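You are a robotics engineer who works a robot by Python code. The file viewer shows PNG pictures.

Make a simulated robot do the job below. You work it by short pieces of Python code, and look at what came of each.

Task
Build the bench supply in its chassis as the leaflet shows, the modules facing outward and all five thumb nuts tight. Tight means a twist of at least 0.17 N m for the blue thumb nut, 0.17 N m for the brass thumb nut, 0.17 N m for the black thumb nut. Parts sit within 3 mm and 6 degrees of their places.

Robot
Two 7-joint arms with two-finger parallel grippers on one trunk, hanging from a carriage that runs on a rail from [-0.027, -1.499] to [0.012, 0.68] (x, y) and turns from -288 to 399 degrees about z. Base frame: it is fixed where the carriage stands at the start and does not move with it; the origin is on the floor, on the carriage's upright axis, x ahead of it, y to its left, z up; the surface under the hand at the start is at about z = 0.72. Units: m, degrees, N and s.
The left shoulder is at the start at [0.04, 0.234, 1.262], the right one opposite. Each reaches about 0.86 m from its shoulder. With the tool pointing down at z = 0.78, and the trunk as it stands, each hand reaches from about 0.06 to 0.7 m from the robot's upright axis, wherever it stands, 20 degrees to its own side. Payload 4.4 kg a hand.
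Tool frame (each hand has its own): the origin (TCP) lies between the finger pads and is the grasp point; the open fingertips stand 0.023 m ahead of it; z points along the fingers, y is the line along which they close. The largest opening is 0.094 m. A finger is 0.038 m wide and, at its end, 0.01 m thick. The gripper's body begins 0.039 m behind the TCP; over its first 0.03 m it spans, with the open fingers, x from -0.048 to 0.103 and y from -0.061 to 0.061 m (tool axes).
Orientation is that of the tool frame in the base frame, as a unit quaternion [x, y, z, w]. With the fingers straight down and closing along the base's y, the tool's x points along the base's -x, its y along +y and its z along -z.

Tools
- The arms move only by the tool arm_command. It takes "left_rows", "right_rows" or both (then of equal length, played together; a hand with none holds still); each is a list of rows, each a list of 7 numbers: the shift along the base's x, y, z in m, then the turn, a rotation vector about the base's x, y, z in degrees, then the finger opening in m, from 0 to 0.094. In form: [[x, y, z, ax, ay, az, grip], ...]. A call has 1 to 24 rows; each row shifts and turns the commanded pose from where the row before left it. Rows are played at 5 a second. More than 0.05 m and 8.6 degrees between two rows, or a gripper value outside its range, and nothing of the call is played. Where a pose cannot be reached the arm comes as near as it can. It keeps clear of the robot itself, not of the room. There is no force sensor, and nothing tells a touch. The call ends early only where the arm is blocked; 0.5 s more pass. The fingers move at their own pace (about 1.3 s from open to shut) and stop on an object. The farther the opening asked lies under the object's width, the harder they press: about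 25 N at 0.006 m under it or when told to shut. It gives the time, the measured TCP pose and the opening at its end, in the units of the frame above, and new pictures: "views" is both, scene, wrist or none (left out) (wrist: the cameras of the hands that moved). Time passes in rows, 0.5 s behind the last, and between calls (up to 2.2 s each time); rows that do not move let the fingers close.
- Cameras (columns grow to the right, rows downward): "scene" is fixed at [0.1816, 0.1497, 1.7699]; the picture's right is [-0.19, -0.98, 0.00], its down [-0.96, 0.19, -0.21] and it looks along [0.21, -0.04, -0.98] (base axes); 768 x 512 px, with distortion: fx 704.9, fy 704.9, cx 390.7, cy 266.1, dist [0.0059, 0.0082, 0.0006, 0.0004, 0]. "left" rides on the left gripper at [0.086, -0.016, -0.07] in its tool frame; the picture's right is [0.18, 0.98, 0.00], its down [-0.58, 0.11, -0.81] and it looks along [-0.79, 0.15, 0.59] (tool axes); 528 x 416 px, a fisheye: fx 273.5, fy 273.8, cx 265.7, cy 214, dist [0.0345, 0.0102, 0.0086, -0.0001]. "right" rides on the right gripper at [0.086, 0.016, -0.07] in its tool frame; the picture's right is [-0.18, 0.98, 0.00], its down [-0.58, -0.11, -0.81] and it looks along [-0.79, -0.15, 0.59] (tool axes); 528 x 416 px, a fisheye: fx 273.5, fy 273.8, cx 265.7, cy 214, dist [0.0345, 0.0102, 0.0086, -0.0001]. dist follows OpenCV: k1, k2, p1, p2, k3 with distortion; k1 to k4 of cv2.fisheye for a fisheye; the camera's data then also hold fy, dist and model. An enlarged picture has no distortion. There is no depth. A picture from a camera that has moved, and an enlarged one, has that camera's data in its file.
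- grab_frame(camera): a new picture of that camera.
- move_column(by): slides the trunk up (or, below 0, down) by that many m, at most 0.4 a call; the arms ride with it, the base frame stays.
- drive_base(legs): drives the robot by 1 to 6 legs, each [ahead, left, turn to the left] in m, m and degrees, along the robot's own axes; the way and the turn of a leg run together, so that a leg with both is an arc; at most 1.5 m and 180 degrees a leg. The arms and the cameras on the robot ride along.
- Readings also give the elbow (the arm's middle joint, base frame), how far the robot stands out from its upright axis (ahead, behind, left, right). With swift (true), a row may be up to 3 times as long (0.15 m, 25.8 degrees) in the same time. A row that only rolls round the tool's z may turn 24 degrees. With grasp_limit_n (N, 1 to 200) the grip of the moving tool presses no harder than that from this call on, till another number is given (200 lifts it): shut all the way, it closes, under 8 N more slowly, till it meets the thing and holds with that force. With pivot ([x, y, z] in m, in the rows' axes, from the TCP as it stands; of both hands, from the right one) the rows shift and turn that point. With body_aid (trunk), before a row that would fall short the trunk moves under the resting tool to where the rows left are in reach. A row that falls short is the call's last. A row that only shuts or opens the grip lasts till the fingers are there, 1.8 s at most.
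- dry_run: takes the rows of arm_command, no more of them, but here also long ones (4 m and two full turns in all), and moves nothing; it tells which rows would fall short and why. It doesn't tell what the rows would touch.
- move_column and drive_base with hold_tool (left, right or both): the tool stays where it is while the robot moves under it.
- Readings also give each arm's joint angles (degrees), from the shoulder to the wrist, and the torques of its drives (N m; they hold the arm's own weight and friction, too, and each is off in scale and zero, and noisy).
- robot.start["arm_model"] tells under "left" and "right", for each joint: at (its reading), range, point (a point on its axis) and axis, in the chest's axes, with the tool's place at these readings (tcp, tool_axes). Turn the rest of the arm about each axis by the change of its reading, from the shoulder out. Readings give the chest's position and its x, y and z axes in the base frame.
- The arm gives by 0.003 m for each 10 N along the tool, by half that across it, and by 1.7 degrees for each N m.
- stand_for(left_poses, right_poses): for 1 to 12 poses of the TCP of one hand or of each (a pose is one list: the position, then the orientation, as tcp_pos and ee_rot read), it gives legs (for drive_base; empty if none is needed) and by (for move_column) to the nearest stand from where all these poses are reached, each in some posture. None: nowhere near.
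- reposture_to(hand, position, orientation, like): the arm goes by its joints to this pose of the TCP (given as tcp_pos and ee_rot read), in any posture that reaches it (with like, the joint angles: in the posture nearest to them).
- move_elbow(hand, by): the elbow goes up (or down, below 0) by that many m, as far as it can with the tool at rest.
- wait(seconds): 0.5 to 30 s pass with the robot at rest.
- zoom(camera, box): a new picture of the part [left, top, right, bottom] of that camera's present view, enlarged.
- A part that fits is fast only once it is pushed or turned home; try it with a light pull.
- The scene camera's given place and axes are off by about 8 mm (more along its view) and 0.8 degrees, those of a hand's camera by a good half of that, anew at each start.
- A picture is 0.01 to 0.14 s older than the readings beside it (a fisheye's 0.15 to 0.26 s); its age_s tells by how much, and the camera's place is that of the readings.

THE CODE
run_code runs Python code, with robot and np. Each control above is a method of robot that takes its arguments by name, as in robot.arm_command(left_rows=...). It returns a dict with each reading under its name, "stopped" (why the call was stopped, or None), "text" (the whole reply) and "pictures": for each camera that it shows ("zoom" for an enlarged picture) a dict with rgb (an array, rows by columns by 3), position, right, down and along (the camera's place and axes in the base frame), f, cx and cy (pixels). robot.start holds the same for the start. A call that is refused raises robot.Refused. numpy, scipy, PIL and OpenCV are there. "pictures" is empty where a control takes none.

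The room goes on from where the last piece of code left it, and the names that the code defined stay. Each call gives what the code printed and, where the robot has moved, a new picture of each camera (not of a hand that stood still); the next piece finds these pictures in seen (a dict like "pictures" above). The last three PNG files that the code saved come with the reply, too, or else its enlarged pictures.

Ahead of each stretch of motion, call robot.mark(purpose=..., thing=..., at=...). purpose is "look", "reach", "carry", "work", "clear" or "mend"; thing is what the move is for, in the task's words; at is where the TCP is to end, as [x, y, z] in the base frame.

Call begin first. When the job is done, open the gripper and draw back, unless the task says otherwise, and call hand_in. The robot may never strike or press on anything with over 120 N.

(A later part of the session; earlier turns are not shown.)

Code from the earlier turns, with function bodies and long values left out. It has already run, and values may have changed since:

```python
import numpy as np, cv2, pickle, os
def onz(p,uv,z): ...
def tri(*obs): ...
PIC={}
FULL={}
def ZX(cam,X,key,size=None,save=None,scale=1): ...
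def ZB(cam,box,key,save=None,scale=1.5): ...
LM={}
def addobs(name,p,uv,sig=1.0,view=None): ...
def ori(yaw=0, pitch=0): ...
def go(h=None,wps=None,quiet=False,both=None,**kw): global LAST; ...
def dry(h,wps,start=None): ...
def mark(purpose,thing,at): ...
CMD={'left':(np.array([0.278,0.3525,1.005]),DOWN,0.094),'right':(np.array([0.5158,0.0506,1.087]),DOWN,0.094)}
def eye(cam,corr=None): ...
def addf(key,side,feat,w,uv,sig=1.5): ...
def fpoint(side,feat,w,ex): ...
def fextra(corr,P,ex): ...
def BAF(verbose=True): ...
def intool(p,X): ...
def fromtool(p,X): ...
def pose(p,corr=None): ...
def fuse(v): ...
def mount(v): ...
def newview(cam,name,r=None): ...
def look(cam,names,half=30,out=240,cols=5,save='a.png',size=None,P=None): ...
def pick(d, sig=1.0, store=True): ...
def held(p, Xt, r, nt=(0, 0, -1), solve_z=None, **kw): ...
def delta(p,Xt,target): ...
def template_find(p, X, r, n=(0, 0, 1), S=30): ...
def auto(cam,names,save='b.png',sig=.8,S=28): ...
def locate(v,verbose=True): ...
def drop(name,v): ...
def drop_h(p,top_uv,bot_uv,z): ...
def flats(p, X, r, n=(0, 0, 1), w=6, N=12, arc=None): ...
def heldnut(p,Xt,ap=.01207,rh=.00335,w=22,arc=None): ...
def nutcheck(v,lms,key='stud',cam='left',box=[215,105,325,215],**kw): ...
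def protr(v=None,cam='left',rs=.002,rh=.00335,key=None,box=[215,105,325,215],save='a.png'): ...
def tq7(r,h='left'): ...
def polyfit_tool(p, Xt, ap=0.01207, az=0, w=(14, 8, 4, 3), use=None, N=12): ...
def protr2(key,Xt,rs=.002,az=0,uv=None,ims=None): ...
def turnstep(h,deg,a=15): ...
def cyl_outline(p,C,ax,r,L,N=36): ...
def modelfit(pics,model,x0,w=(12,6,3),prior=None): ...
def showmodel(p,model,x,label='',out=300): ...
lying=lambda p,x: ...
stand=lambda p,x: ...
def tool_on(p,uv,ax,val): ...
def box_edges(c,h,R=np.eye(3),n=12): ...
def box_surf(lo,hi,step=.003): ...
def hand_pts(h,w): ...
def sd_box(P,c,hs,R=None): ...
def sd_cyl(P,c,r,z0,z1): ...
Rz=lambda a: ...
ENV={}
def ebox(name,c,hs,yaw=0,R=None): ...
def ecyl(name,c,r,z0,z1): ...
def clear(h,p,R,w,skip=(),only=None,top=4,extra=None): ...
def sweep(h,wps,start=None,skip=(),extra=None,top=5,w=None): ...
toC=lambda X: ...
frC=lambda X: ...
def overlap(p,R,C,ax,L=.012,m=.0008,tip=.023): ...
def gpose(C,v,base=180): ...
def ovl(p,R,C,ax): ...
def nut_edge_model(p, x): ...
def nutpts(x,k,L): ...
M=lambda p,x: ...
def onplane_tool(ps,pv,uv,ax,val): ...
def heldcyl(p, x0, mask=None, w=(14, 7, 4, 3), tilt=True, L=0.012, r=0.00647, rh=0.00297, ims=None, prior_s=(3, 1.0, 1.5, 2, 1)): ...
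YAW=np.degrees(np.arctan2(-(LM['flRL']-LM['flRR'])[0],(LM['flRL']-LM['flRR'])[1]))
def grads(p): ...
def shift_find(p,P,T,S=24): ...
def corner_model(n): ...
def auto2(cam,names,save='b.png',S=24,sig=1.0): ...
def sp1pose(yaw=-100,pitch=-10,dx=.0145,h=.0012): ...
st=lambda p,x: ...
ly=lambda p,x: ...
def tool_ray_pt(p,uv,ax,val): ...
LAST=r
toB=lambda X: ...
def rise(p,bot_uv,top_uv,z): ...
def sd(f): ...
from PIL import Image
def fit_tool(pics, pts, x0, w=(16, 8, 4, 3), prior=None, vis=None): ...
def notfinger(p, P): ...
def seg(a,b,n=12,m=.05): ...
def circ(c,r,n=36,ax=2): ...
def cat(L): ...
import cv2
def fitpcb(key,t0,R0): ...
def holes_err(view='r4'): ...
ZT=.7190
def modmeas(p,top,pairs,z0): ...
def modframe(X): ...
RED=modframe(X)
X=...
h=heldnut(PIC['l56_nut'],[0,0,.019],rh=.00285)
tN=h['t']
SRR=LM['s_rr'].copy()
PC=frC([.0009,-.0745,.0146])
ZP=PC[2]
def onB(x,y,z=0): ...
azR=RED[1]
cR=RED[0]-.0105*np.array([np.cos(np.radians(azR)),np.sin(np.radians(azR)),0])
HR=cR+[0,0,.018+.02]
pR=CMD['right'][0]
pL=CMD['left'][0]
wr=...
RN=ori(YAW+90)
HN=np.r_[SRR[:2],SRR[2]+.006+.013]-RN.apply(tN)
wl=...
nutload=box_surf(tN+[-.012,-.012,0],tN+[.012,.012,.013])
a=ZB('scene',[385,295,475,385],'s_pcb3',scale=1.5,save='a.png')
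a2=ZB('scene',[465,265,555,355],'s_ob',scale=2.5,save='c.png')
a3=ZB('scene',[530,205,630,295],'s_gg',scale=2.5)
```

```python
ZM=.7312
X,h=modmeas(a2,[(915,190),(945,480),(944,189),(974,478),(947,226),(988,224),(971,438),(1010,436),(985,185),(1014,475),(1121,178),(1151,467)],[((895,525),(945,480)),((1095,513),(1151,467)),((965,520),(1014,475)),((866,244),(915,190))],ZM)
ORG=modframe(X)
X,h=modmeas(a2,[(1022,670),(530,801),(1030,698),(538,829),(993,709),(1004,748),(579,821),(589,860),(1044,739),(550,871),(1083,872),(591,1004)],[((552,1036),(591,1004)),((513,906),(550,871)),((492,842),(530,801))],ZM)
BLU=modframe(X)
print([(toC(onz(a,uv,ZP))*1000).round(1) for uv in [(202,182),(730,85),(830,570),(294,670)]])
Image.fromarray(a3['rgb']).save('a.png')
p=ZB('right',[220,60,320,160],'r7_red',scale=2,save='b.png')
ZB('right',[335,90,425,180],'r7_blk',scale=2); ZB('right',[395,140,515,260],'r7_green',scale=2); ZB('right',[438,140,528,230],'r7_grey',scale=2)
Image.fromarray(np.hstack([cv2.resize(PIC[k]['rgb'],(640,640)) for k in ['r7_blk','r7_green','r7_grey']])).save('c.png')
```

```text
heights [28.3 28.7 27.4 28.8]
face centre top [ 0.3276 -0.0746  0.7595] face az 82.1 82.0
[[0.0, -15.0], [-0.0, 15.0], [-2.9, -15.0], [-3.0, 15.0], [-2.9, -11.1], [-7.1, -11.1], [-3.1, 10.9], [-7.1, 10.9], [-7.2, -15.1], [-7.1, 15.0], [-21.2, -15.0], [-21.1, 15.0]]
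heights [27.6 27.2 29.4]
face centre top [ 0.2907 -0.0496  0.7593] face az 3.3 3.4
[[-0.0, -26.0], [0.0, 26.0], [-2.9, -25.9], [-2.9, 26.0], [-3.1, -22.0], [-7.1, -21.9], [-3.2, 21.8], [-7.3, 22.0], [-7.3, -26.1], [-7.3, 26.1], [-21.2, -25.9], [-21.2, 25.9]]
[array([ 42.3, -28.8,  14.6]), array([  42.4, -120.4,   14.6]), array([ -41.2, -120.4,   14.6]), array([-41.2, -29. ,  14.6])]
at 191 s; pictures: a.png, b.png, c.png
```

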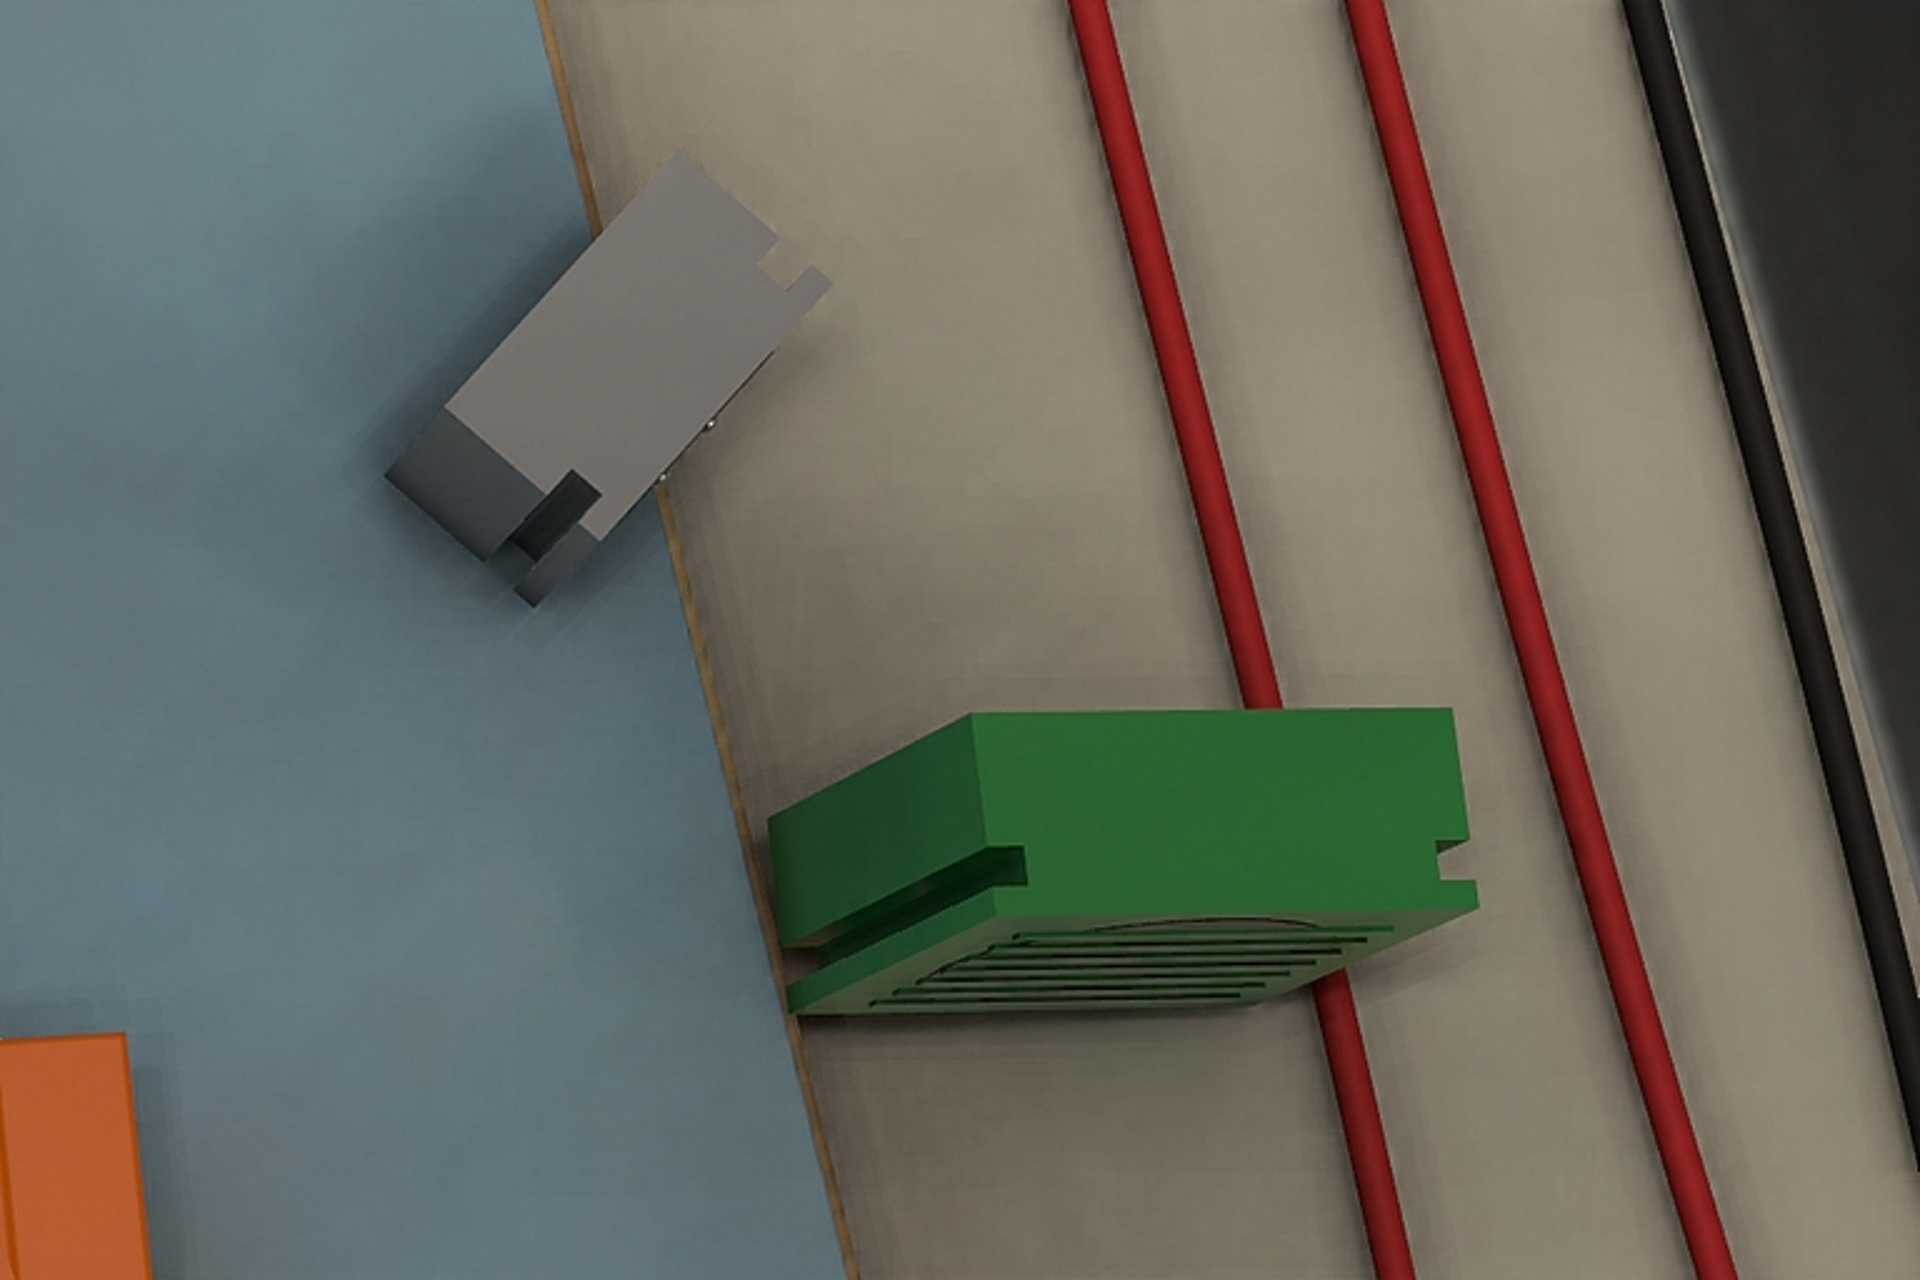

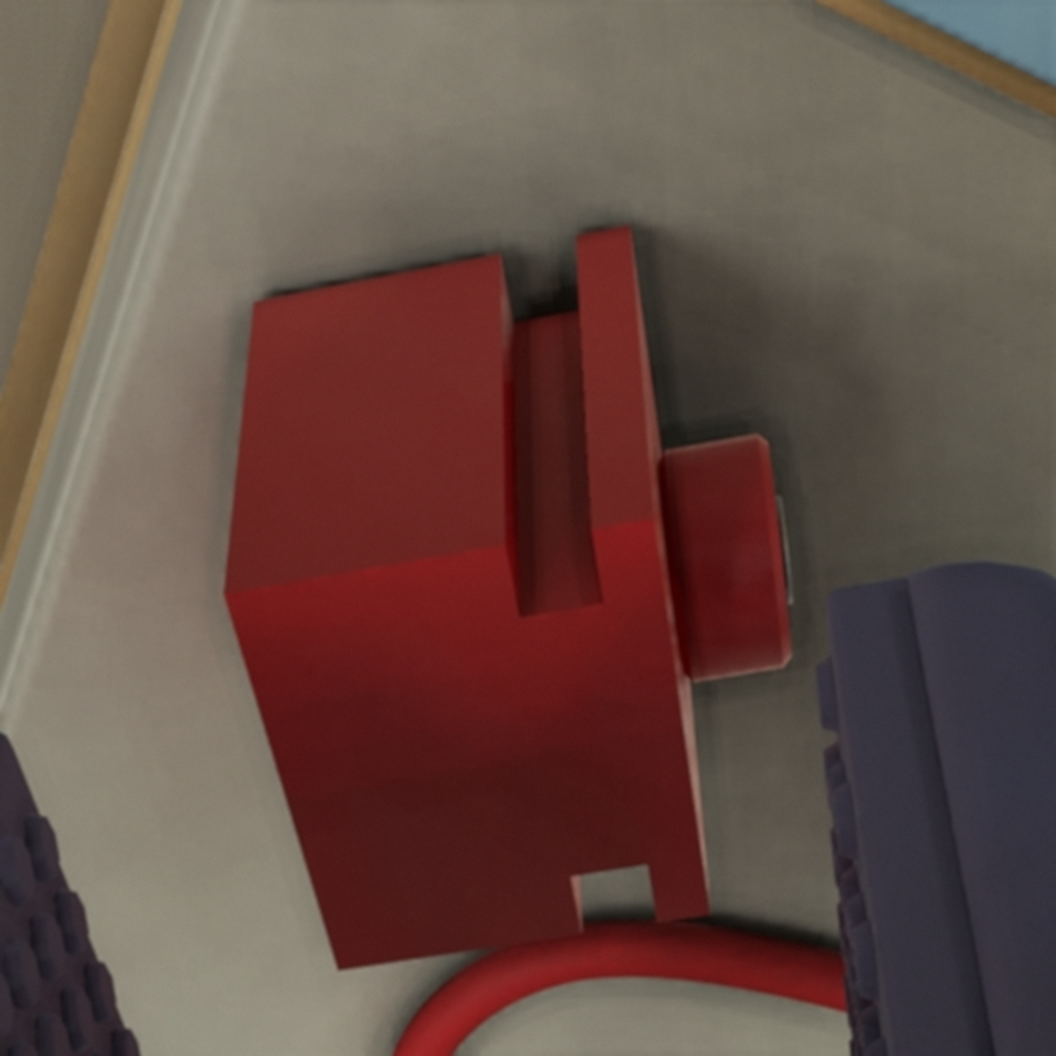

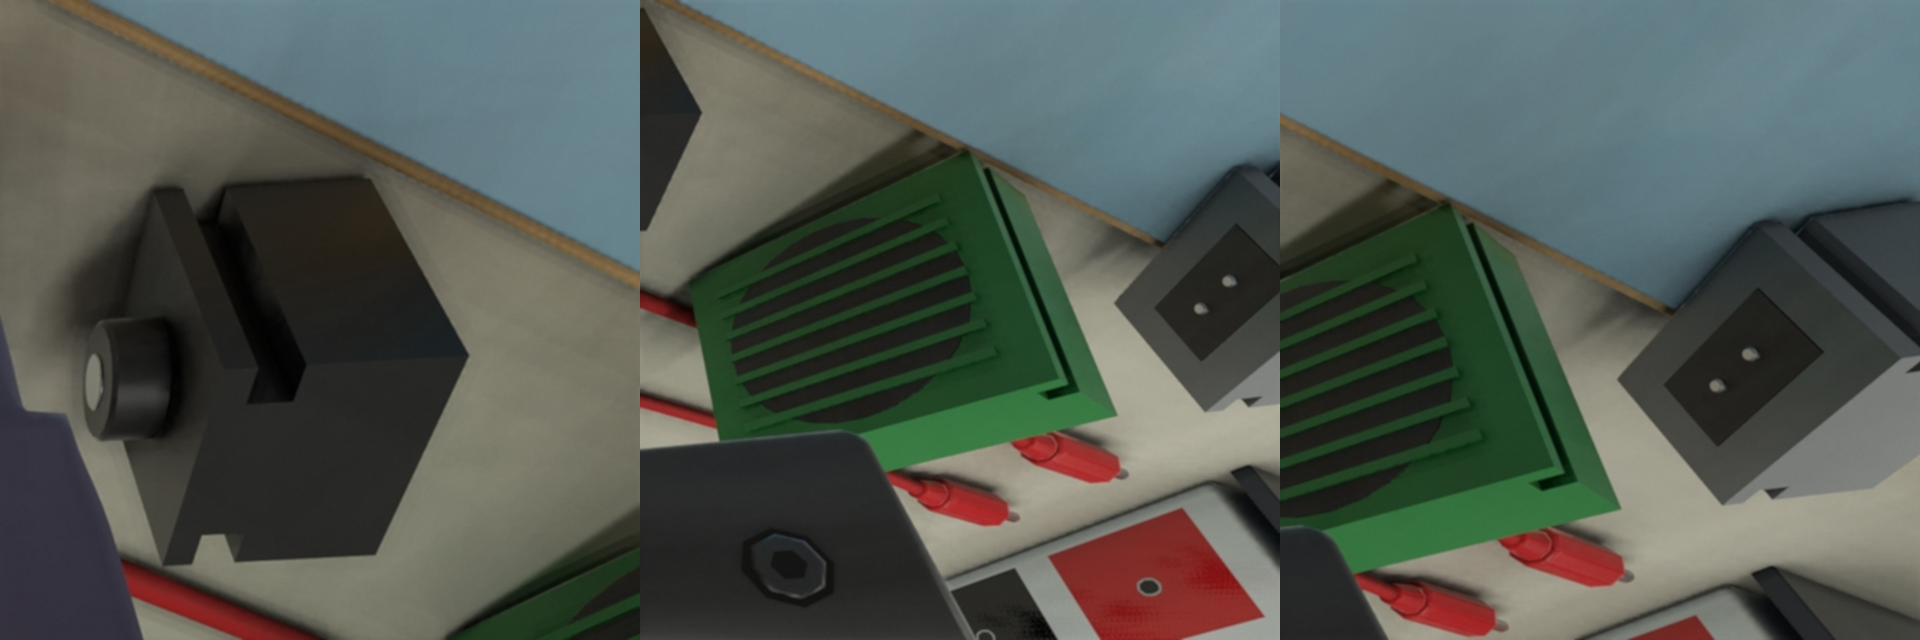

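```python
for k,uv in zip(['bRL','bRR','bFR','bFL'],[(202,182),(730,85),(830,570),(294,670)]):
    addobs(k,a,uv,1.3); LM[k]=onz(a,uv,ZP)
mark('carry','brass thumb nut',HN)
r=go('left',wl[1:])
newview('left','l57')
Image.fromarray(FULL['left']['rgb']).resize((1056,832),Image.LANCZOS).save('b.png')
pl=ZX('left',fromtool(FULL['left'],[0,0,.026]),'l57_nut',size=130,save='a.png',scale=2)
h=heldnut(pl,tN,rh=.00285)
```

```text
left t=196.6 tcp [0.3123 0.0266 0.7966] err mm [ 1.2  0.4 -0.9] deg [-0.   -0.32 -0.04] w 0.0222 
   q [29.1, 21.1, -75.2, 109.5, 33.3, -95.9, 166.1] tq [13.76, -0.27, 5.24, 5.4, 0.1, 0.08, 0.05]
nut top in tool [-0.0008  0.0002  0.0194] hole d 5.75 centres differ [ 0.01 -0.    0.  ] flat az 6.5 res 0.014
at 197 s; pictures: scene, left, b.png, a.png
```

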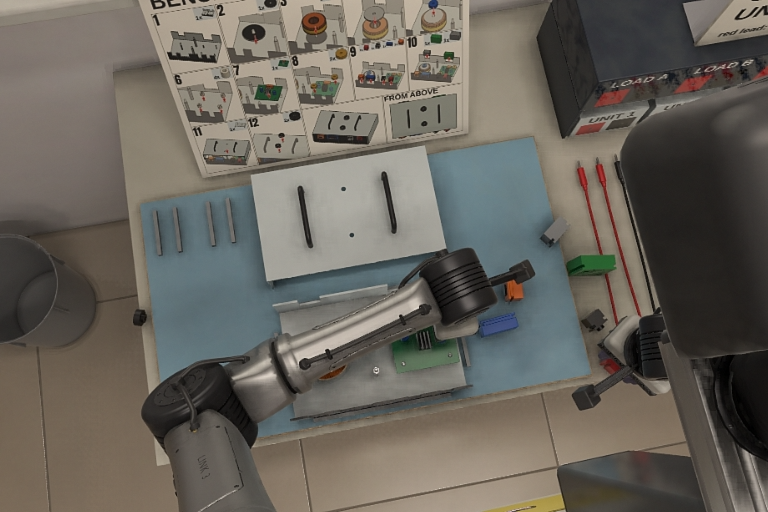

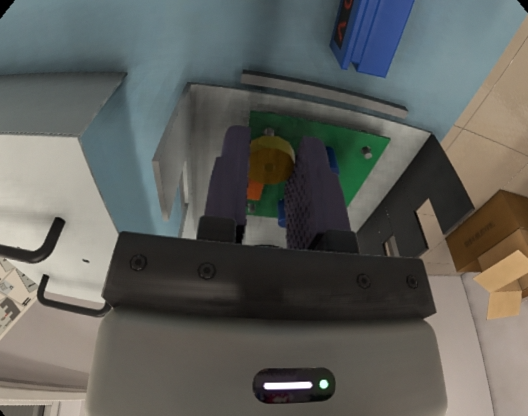

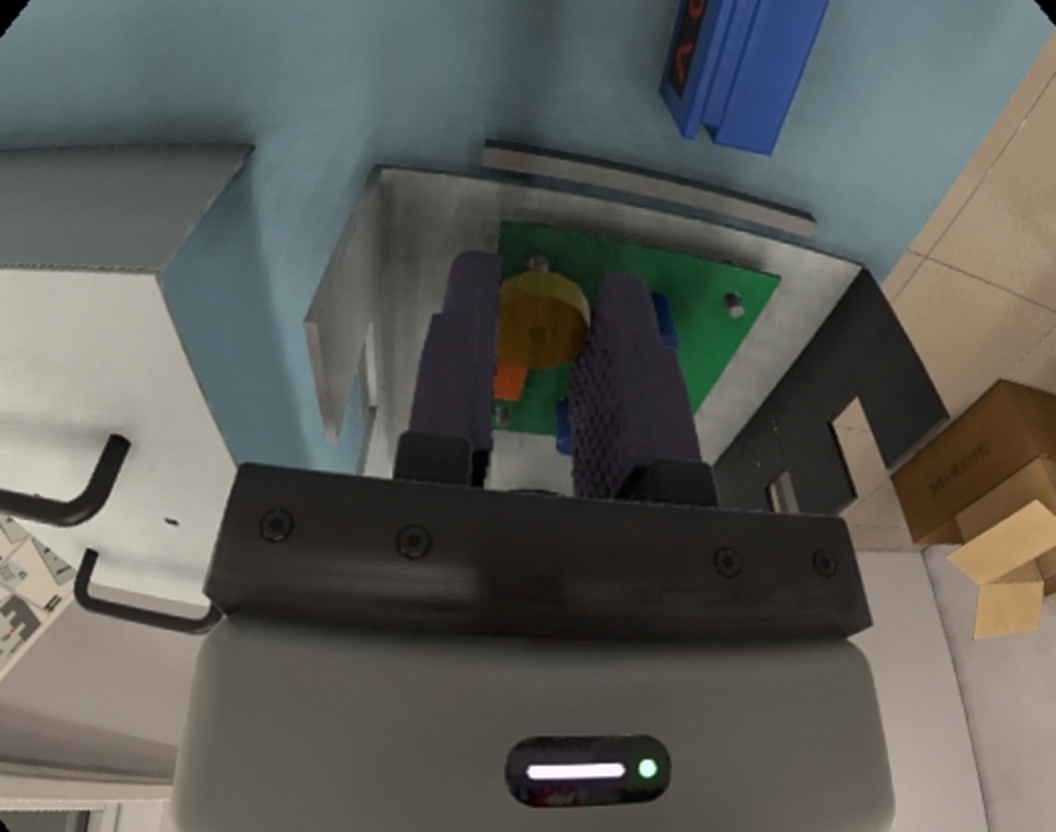

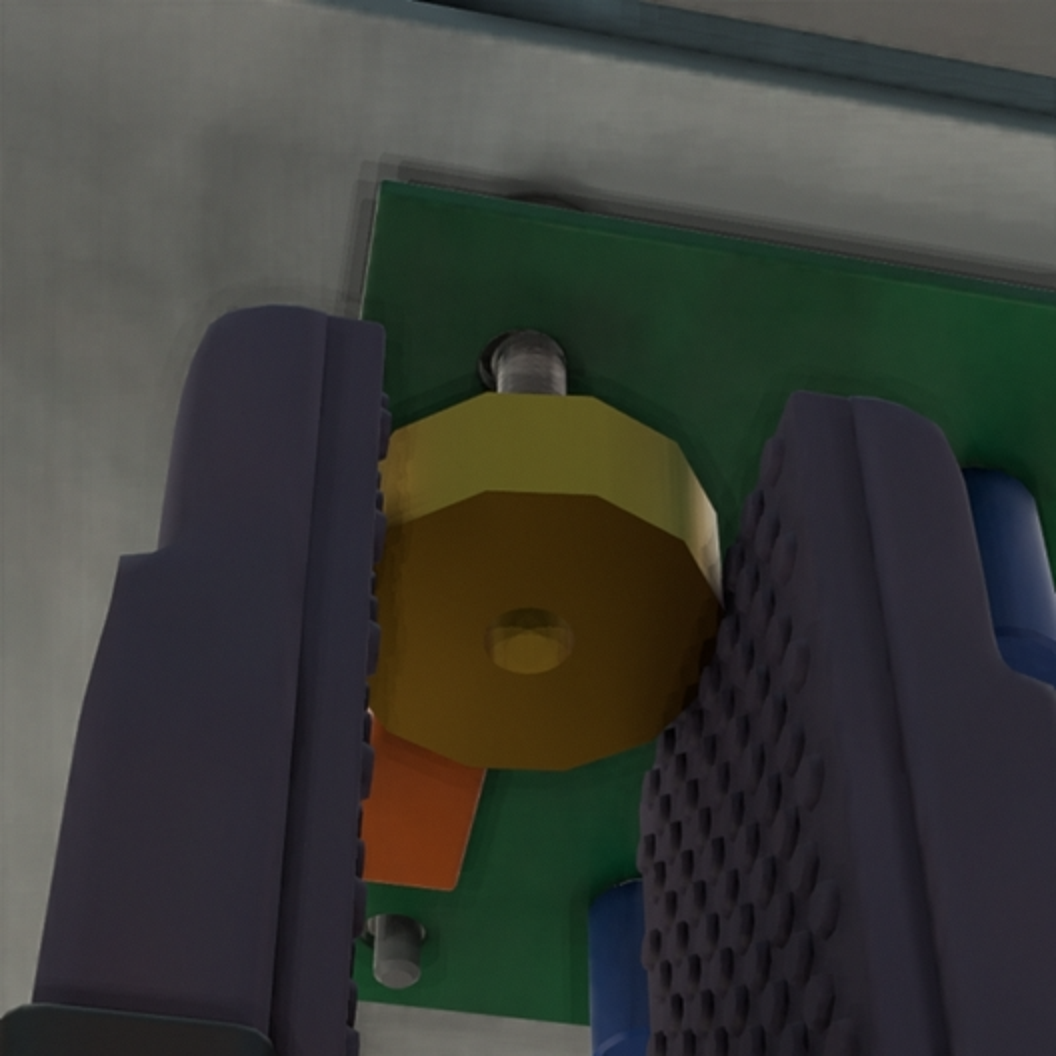

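```python
res=look('left',['bRR','bFR','flRR','flFR','wRRi','wFRi','s_fr','s_rl','gnRi','rdRi'],half=30,out=300,cols=5)
```

```text
at 197 s; pictures: a.png
```

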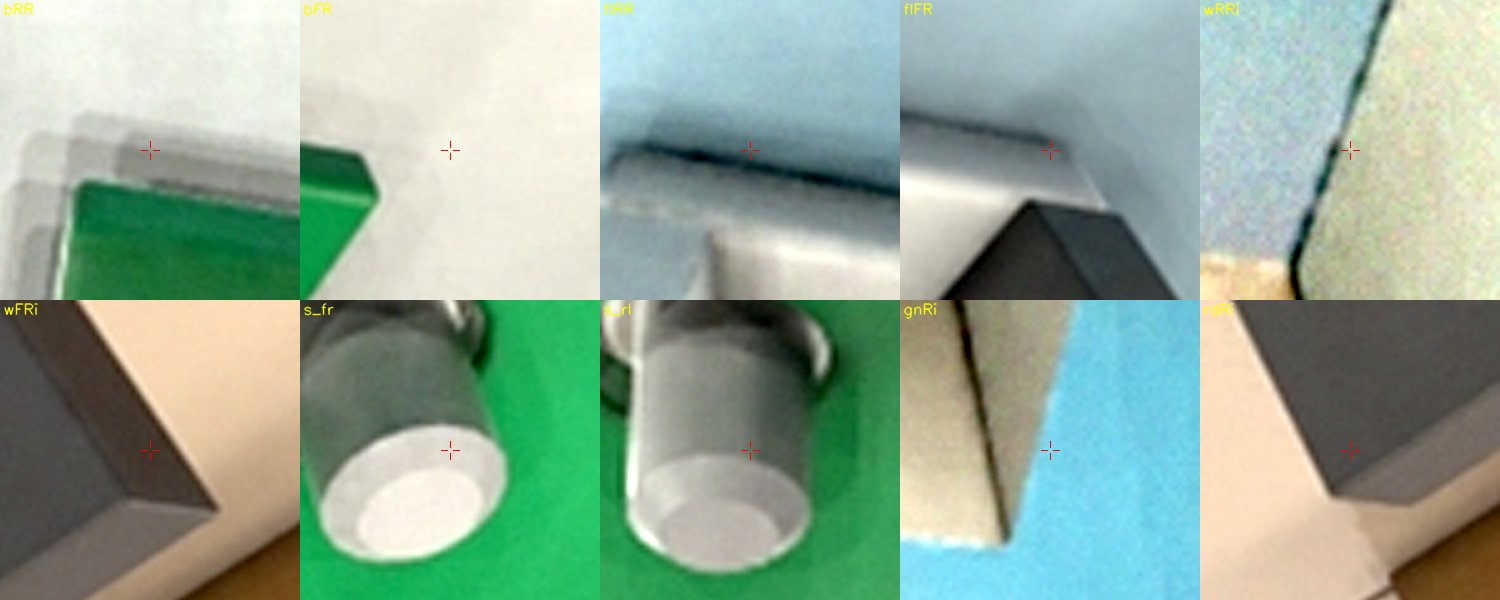

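```python
pick({'bRR':(70,231),'bFR':(381,196),'flRR':(708,229),'flFR':(1030,199),'wFRi':(134,501),'s_fr':(419,511),'s_rl':(718,535),'gnRi':(1008,545),'rdRi':(1333,496)})
locate('l57')
Xn=fromtool(pl,h['t']); print('nut top - stud',(Xn-LM['s_rr'])*1000)
BAF(); pl=PIC['l57_nut']; Xn=fromtool(pl,h['t']); print('nut top - stud',(Xn-LM['s_rr'])*1000, 'pcb z',[ (toC(LM[k])*1000).round(1) for k in ['bRR','bFR','s_rr','s_fr','flRR']])
# stud base at the board: sides of the stud
print((onz(pl,[(497,370),(567,370)],LM['bRR'][2]).mean(0)-LM['s_rr'])*1000)
```

```text
locate l57 [-0.7679 -0.7361 -1.2101] [ 0.1375 -0.0175  0.1477] res [4.  4.8 0.6 1.5 0.7 0.6 1.8 1.  0.3]
nut top - stud [ 0.5414 -0.781  16.5434]
scene mm [3.7411 2.0696 9.4116] deg [0.2334 1.0089 0.2025] sd [1.33 1.53 0.69] [0.08 0.07 0.03]
left mm [-1.832   1.5113 -6.1527] deg [-0.2377  0.0143 -0.0811] sd [0.11 0.26 0.27] [0.04 0.04 0.03]
right mm [-0.3813  3.3644  7.2619] deg [0.1978 0.0558 0.1527] sd [0.18 0.29 0.29] [0.08 0.07 0.05]
rms 0.5892090057994108 bad [('bRR', 's0', np.float64(2.1)), ('s_fr', 's0', np.float64(1.8)), ('matRL', 'l1', np.float64(1.6)), ('barLi', 'l0', np.float64(1.5)), ('gnRi', 's0', np.float64(1.5)), ('lfBLi', 'l0', np.float64(1.5))] ex [ 0.0002  0.0001 -0.0002  0.0004  0.0009 -0.0003  0.0024 -0.0008 -0.0077]
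nut top - stud [ 0.5948 -0.8566 16.5471] pcb z [array([  43. , -120.1,   14.5]), array([ -40.8, -120. ,   13.7]), array([  30.2, -107.6,   25.8]), array([ -29.6, -107.6,   19. ]), array([  77.3, -124.3,    0.2])]
[  0.1774  -0.6606 -11.2689]
at 197 s; pictures: none, as the robot has not moved
```

```python
tN=h['t']
mark('carry','brass thumb nut',CMD['left'][0]+[-.0005,.0007,-.011])
r=go('left',[dict(d=[-.0005,.0007,-.002],n=1),dict(d=[0,0,-.009],n=3),dict(n=1)])
newview('left','l58')
pl=ZX('left',fromtool(FULL['left'],[0,0,.026]),'l58_nut',size=130,save='b.png',scale=2)
h=heldnut(pl,tN,rh=.00285)
res=look('left',['bRR','bFR','flRR','flFR','wFRi','s_fr','s_rl','rdRi'],half=30,out=300,cols=4)
```

```text
left t=197.7 tcp [0.3092 0.028  0.7856] err mm [-1.4  1.1 -0.9] deg [-0.   -0.32 -0.2 ] w 0.0222 
   q [26.0, 20.5, -72.6, 108.1, 30.7, -95.7, 163.1] tq [13.2, 0.02, 5.04, 5.07, -0.14, -0.07, 0.01]
nut top in tool [-0.0008  0.0002  0.0195] hole d 5.75 centres differ [-0. -0. -0.] flat az 6.4 res 0.014
at 198 s; pictures: scene, left, b.png, a.png
```

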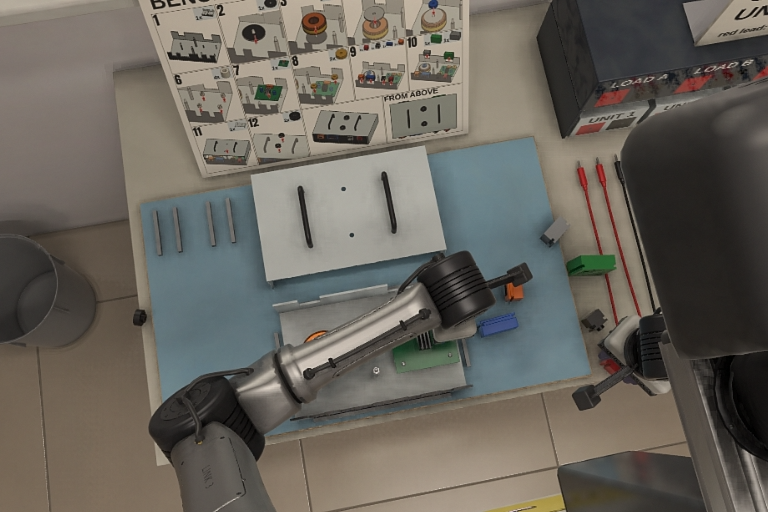

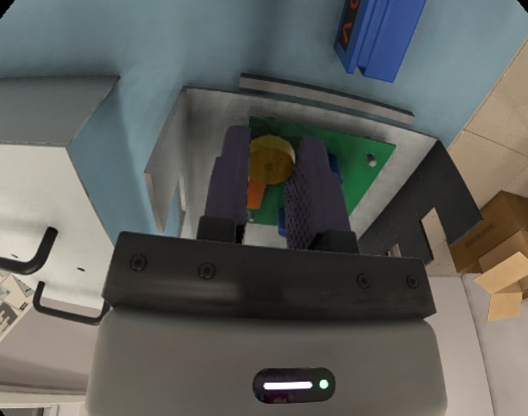

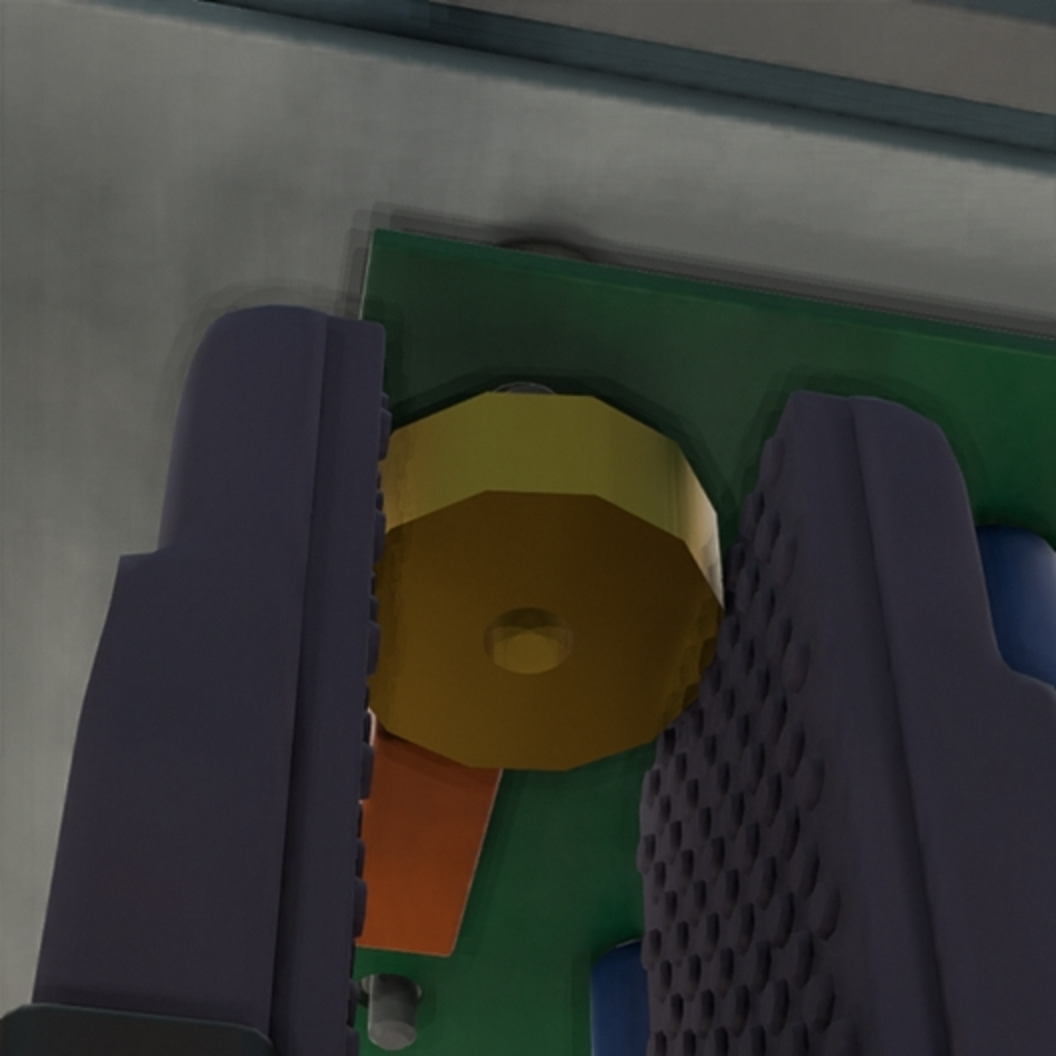

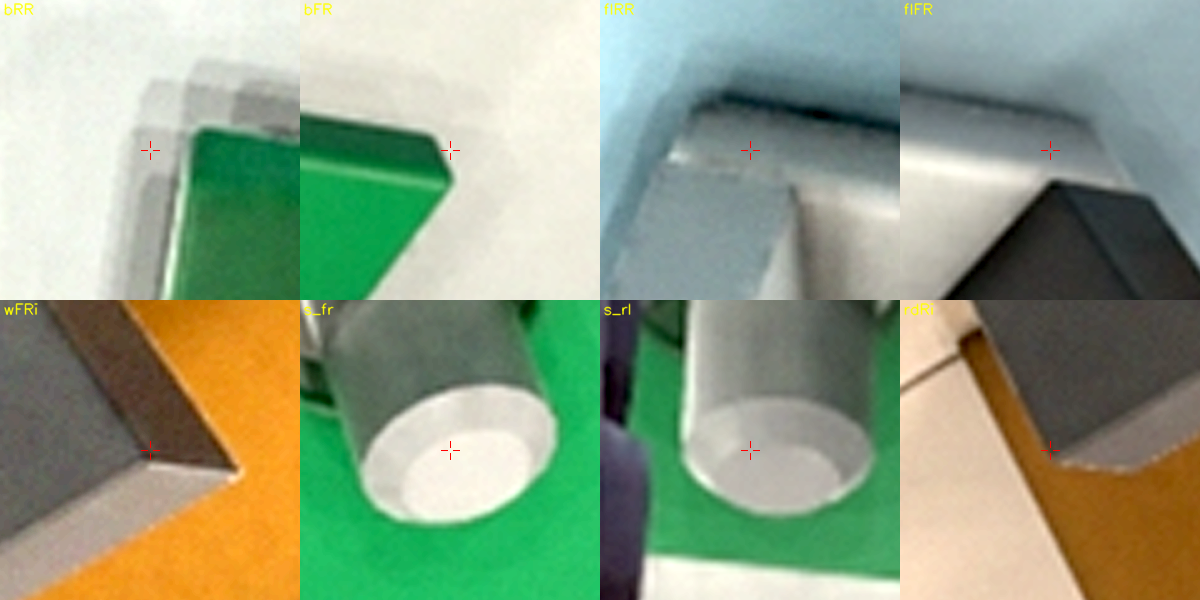

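```python
pick({'bRR':(187,180),'bFR':(455,184),'flRR':(793,184),'flFR':(1053,180),'wFRi':(149,463),'s_fr':(466,473),'s_rl':(781,479),'rdRi':(1058,465)})
locate('l58'); BAF(False)
Xn=fromtool(pl,h['t']); print('nut top - stud',(Xn-LM['s_rr'])*1000)
ZP=np.mean([LM['bRR'][2],LM['bFR'][2]]); print('pcb z',LM['bRR'][2],LM['bFR'][2],'nut top above pcb',(Xn[2]-ZP)*1000,'tcp',fromtool(pl,[0,0,0]),CMD['left'][0])
# connector's top corner seen from the scene and from here
X,e=tri((PIC['s_pcb3'],(408,222)),(PIC['l58_nut'],(453,956)),(PIC['l57_nut'],(457,890))); print('connector top',(X[2]-ZP)*1000,e,toC(X)*1000)
print('board in tool',intool(pl,[Xn[0],Xn[1],ZP]))
```

```text
locate l58 [ 0.68   -0.5313  0.1115] [ 0.0752 -0.0095 -0.0171] res [0.9 1.2 0.6 0.4 0.6 0.3 1.3 0.3]
nut top - stud [0.0771 1.3564 7.4477]
pcb z 0.7480229302473463 0.7474066710819556 nut top above pcb 19.10996059427483 tcp [0.311  0.0277 0.7864] [0.3106 0.0269 0.7865]
connector top 10.453028259287066 [0.24, 0.07, 0.17] [ 27.6743 -60.9626  24.6678]
board in tool [-0.0008  0.0003  0.0386]
at 198 s; pictures: none, as the robot has not moved
```

```python
r=go('left',[dict(d=[0,-.001,-.0022],n=2),dict(g=.032,n=1),dict(n=1)])
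newview('left','l59')
pl=ZX('left',fromtool(FULL['left'],[0,0,.026]),'l59_nut',size=130,save='b.png',scale=2)
h=heldnut(pl,tN,rh=.00285)
res=look('left',['bRR','bFR','flRR','flFR','wFRi','s_fr','s_rl','rdRi'],half=30,out=300,cols=4)
```

```text
left t=199.0 tcp [0.3101 0.0252 0.7836] err mm [-0.5 -0.7 -0.7] deg [-0.   -0.32 -0.04] w 0.0324 
   q [25.9, 20.3, -72.7, 107.7, 30.5, -95.4, 163.1] tq [12.54, -0.57, 5.11, 5.33, 0.03, 0.15, 0.04]
nut top in tool [-0.001  -0.0001  0.0189] hole d 5.76 centres differ [0. 0. 0.] flat az 6.2 res 0.025
at 199 s; pictures: scene, left, b.png, a.png
```

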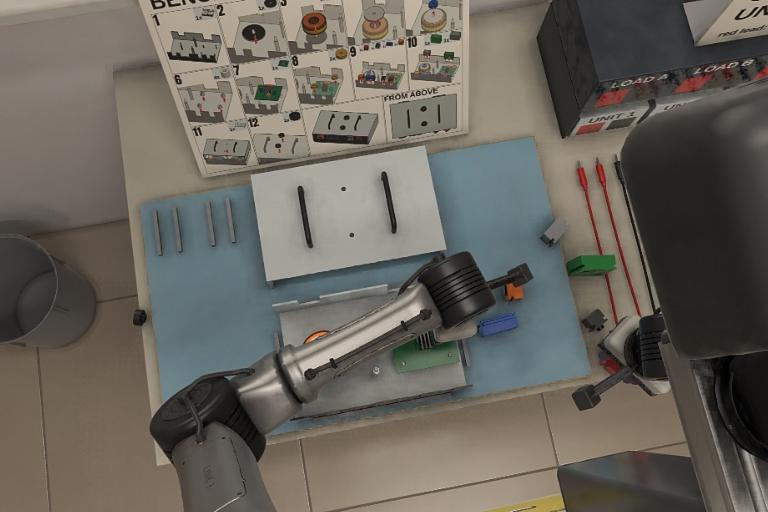

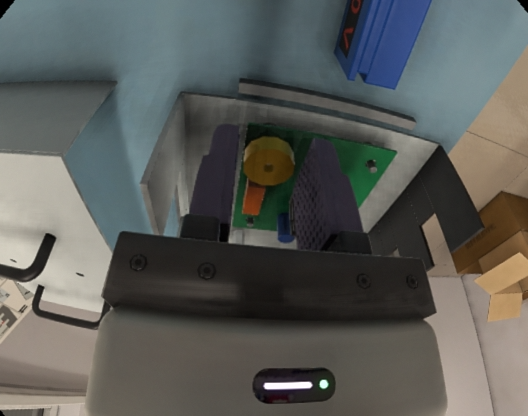

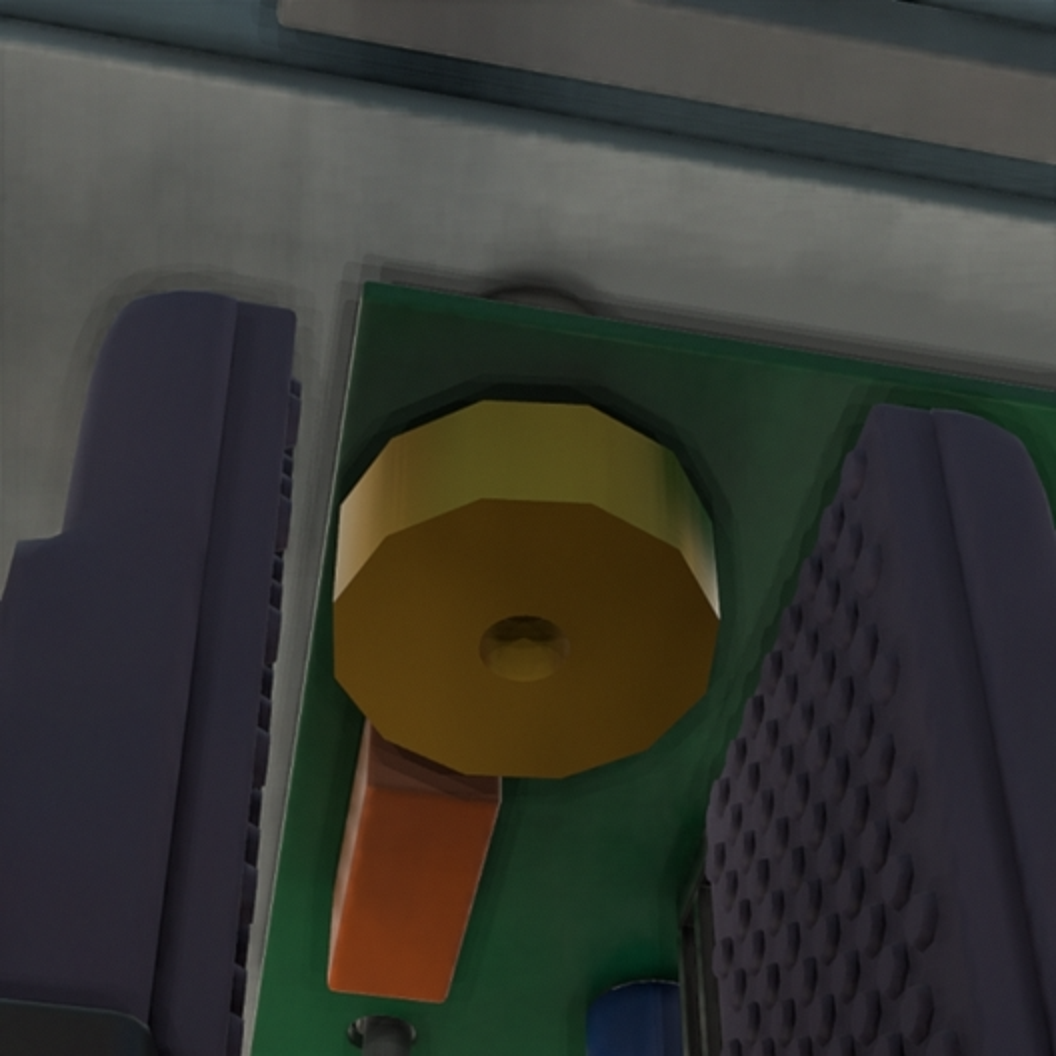

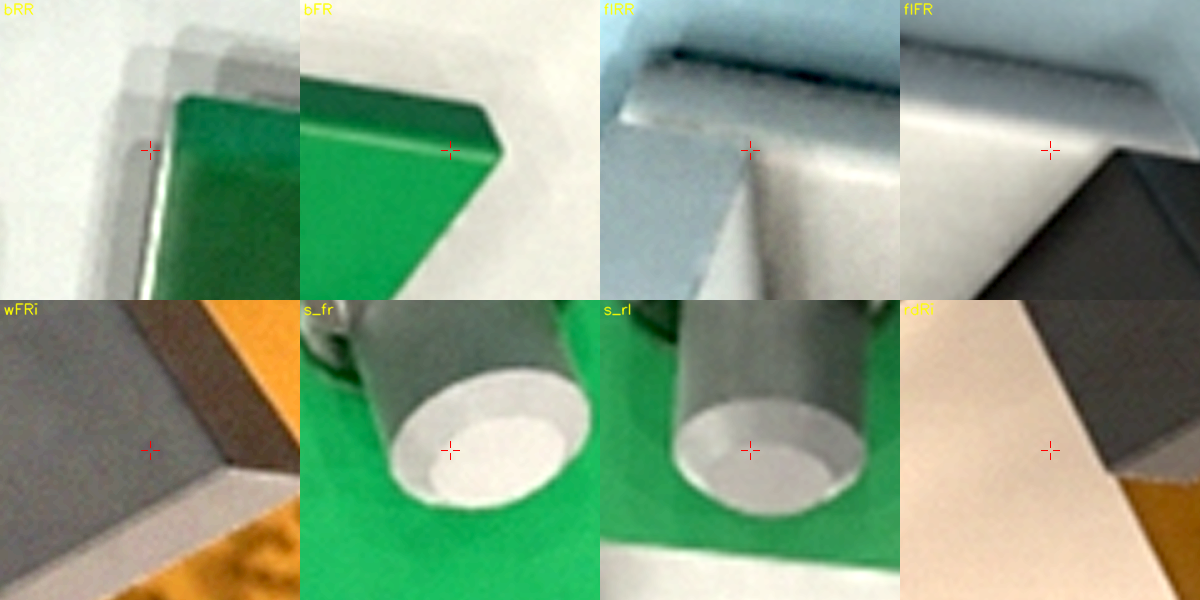

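```python
pick({'bRR':(169,148),'bFR':(506,155),'flRR':(751,152),'flFR':(1117,147),'wFRi':(229,465),'s_fr':(497,461),'s_rl':(771,483),'rdRi':(1110,470)})
locate('l59'); BAF(False)
Xn=fromtool(pl,h['t']); print('nut top - stud',(Xn-LM['s_rr'])*1000)
ZP=np.mean([LM['bRR'][2],LM['bFR'][2]]); print('nut top above pcb',(Xn[2]-ZP)*1000,'tcp',fromtool(pl,[0,0,0]),CMD['left'][0],Xn)
print(LAST["left joints allow a turn about the tool's z of"])
dry('left',[dict(d=[0,0,.004]),dict(spin=-345,a=24)])
```

```text
locate l59 [ 0.2426  0.9098 -1.1427] [ 0.042  -0.065   0.0577] res [0.8 0.3 0.6 0.5 0.5 0.3 1.  0.4]
nut top - stud [0.0866 0.1465 4.2381]
nut top above pcb 15.985492503030718 tcp [0.3107 0.0264 0.7825] [0.3106 0.0259 0.7843] [0.3109 0.0273 0.7636]
[360.0, -60.0]
every row is in reach
at 199 s; pictures: scene
```

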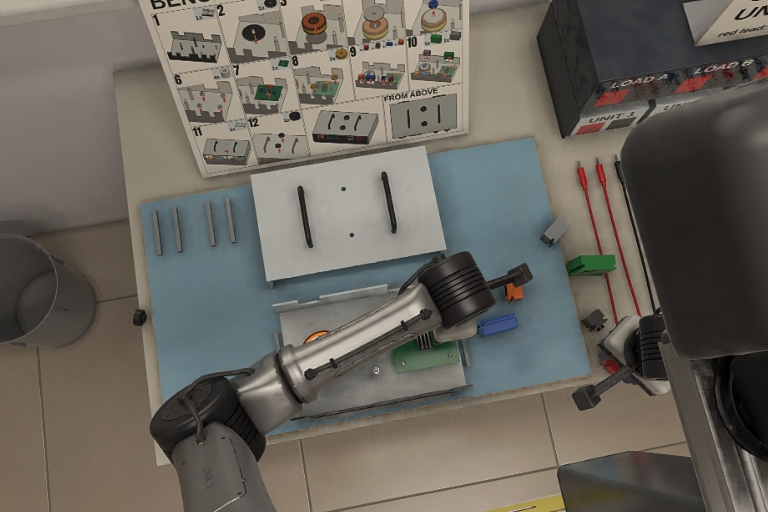

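```python
PC=frC([.0009,-.0743,0]); PC[2]=ZP
XR=np.array([.3109,.0270]); zn=Xn[2]
wp=[dict(p=np.r_[XR,zn+.0295],n=1),dict(g=.011,n=1),dict(p=np.r_[XR,zn+.020],n=2),dict(spin=-340,d=[0,0,-.00075],a=23)]
sweep('left',wp[2:],start=(np.r_[XR,zn+.0245],CMD['left'][1],.011),skip=('s_rr',),top=6)
mark('work','brass thumb nut',np.r_[XR,zn+.02])
r=go('left',wp)
```

```text
[(0.4, 'finger', 'conn', 15), (5.6, 'finger', 'cap2', 15), (7.2, 'finger', 'sink', 0), (10.8, 'finger', 'pcb', 15), (19.9, 'finger', 'rear', 3), (26.5, 'finger', 'floor', 16)] rows 17
left t=203.7 tcp [0.3094 0.0269 0.7877] err mm [-1.5 -0.1  4.8] deg [0.13 0.19 0.06] w 0.011 
   q [72.2, 12.1, -127.7, 108.3, 56.2, -59.6, -139.3] tq [16.94, 0.94, 5.25, -0.37, -0.62, 0.35, -0.04]
at 204 s; pictures: scene, left
```

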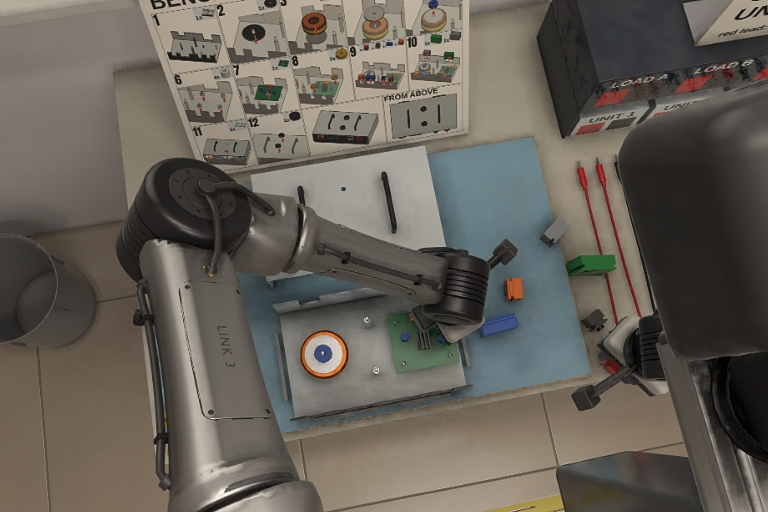

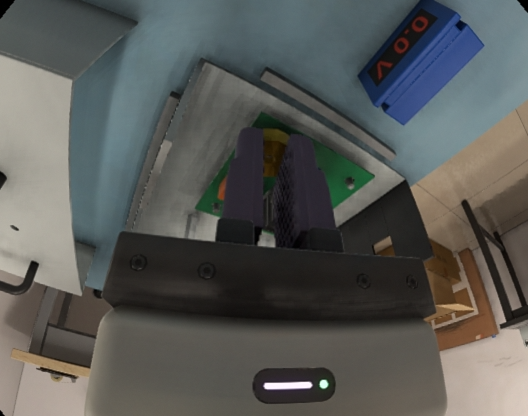

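```python
newview('left','l60')
pl=ZX('left',fromtool(FULL['left'],[0,0,.026]),'l60_nut',size=100,save='b.png',scale=2)
res=look('left',['bRR','bFR','bRL','flRR','flFR','wFRi','s_fr','s_rl'],half=36,out=300,cols=4)
```

```text
at 204 s; pictures: b.png, a.png
```

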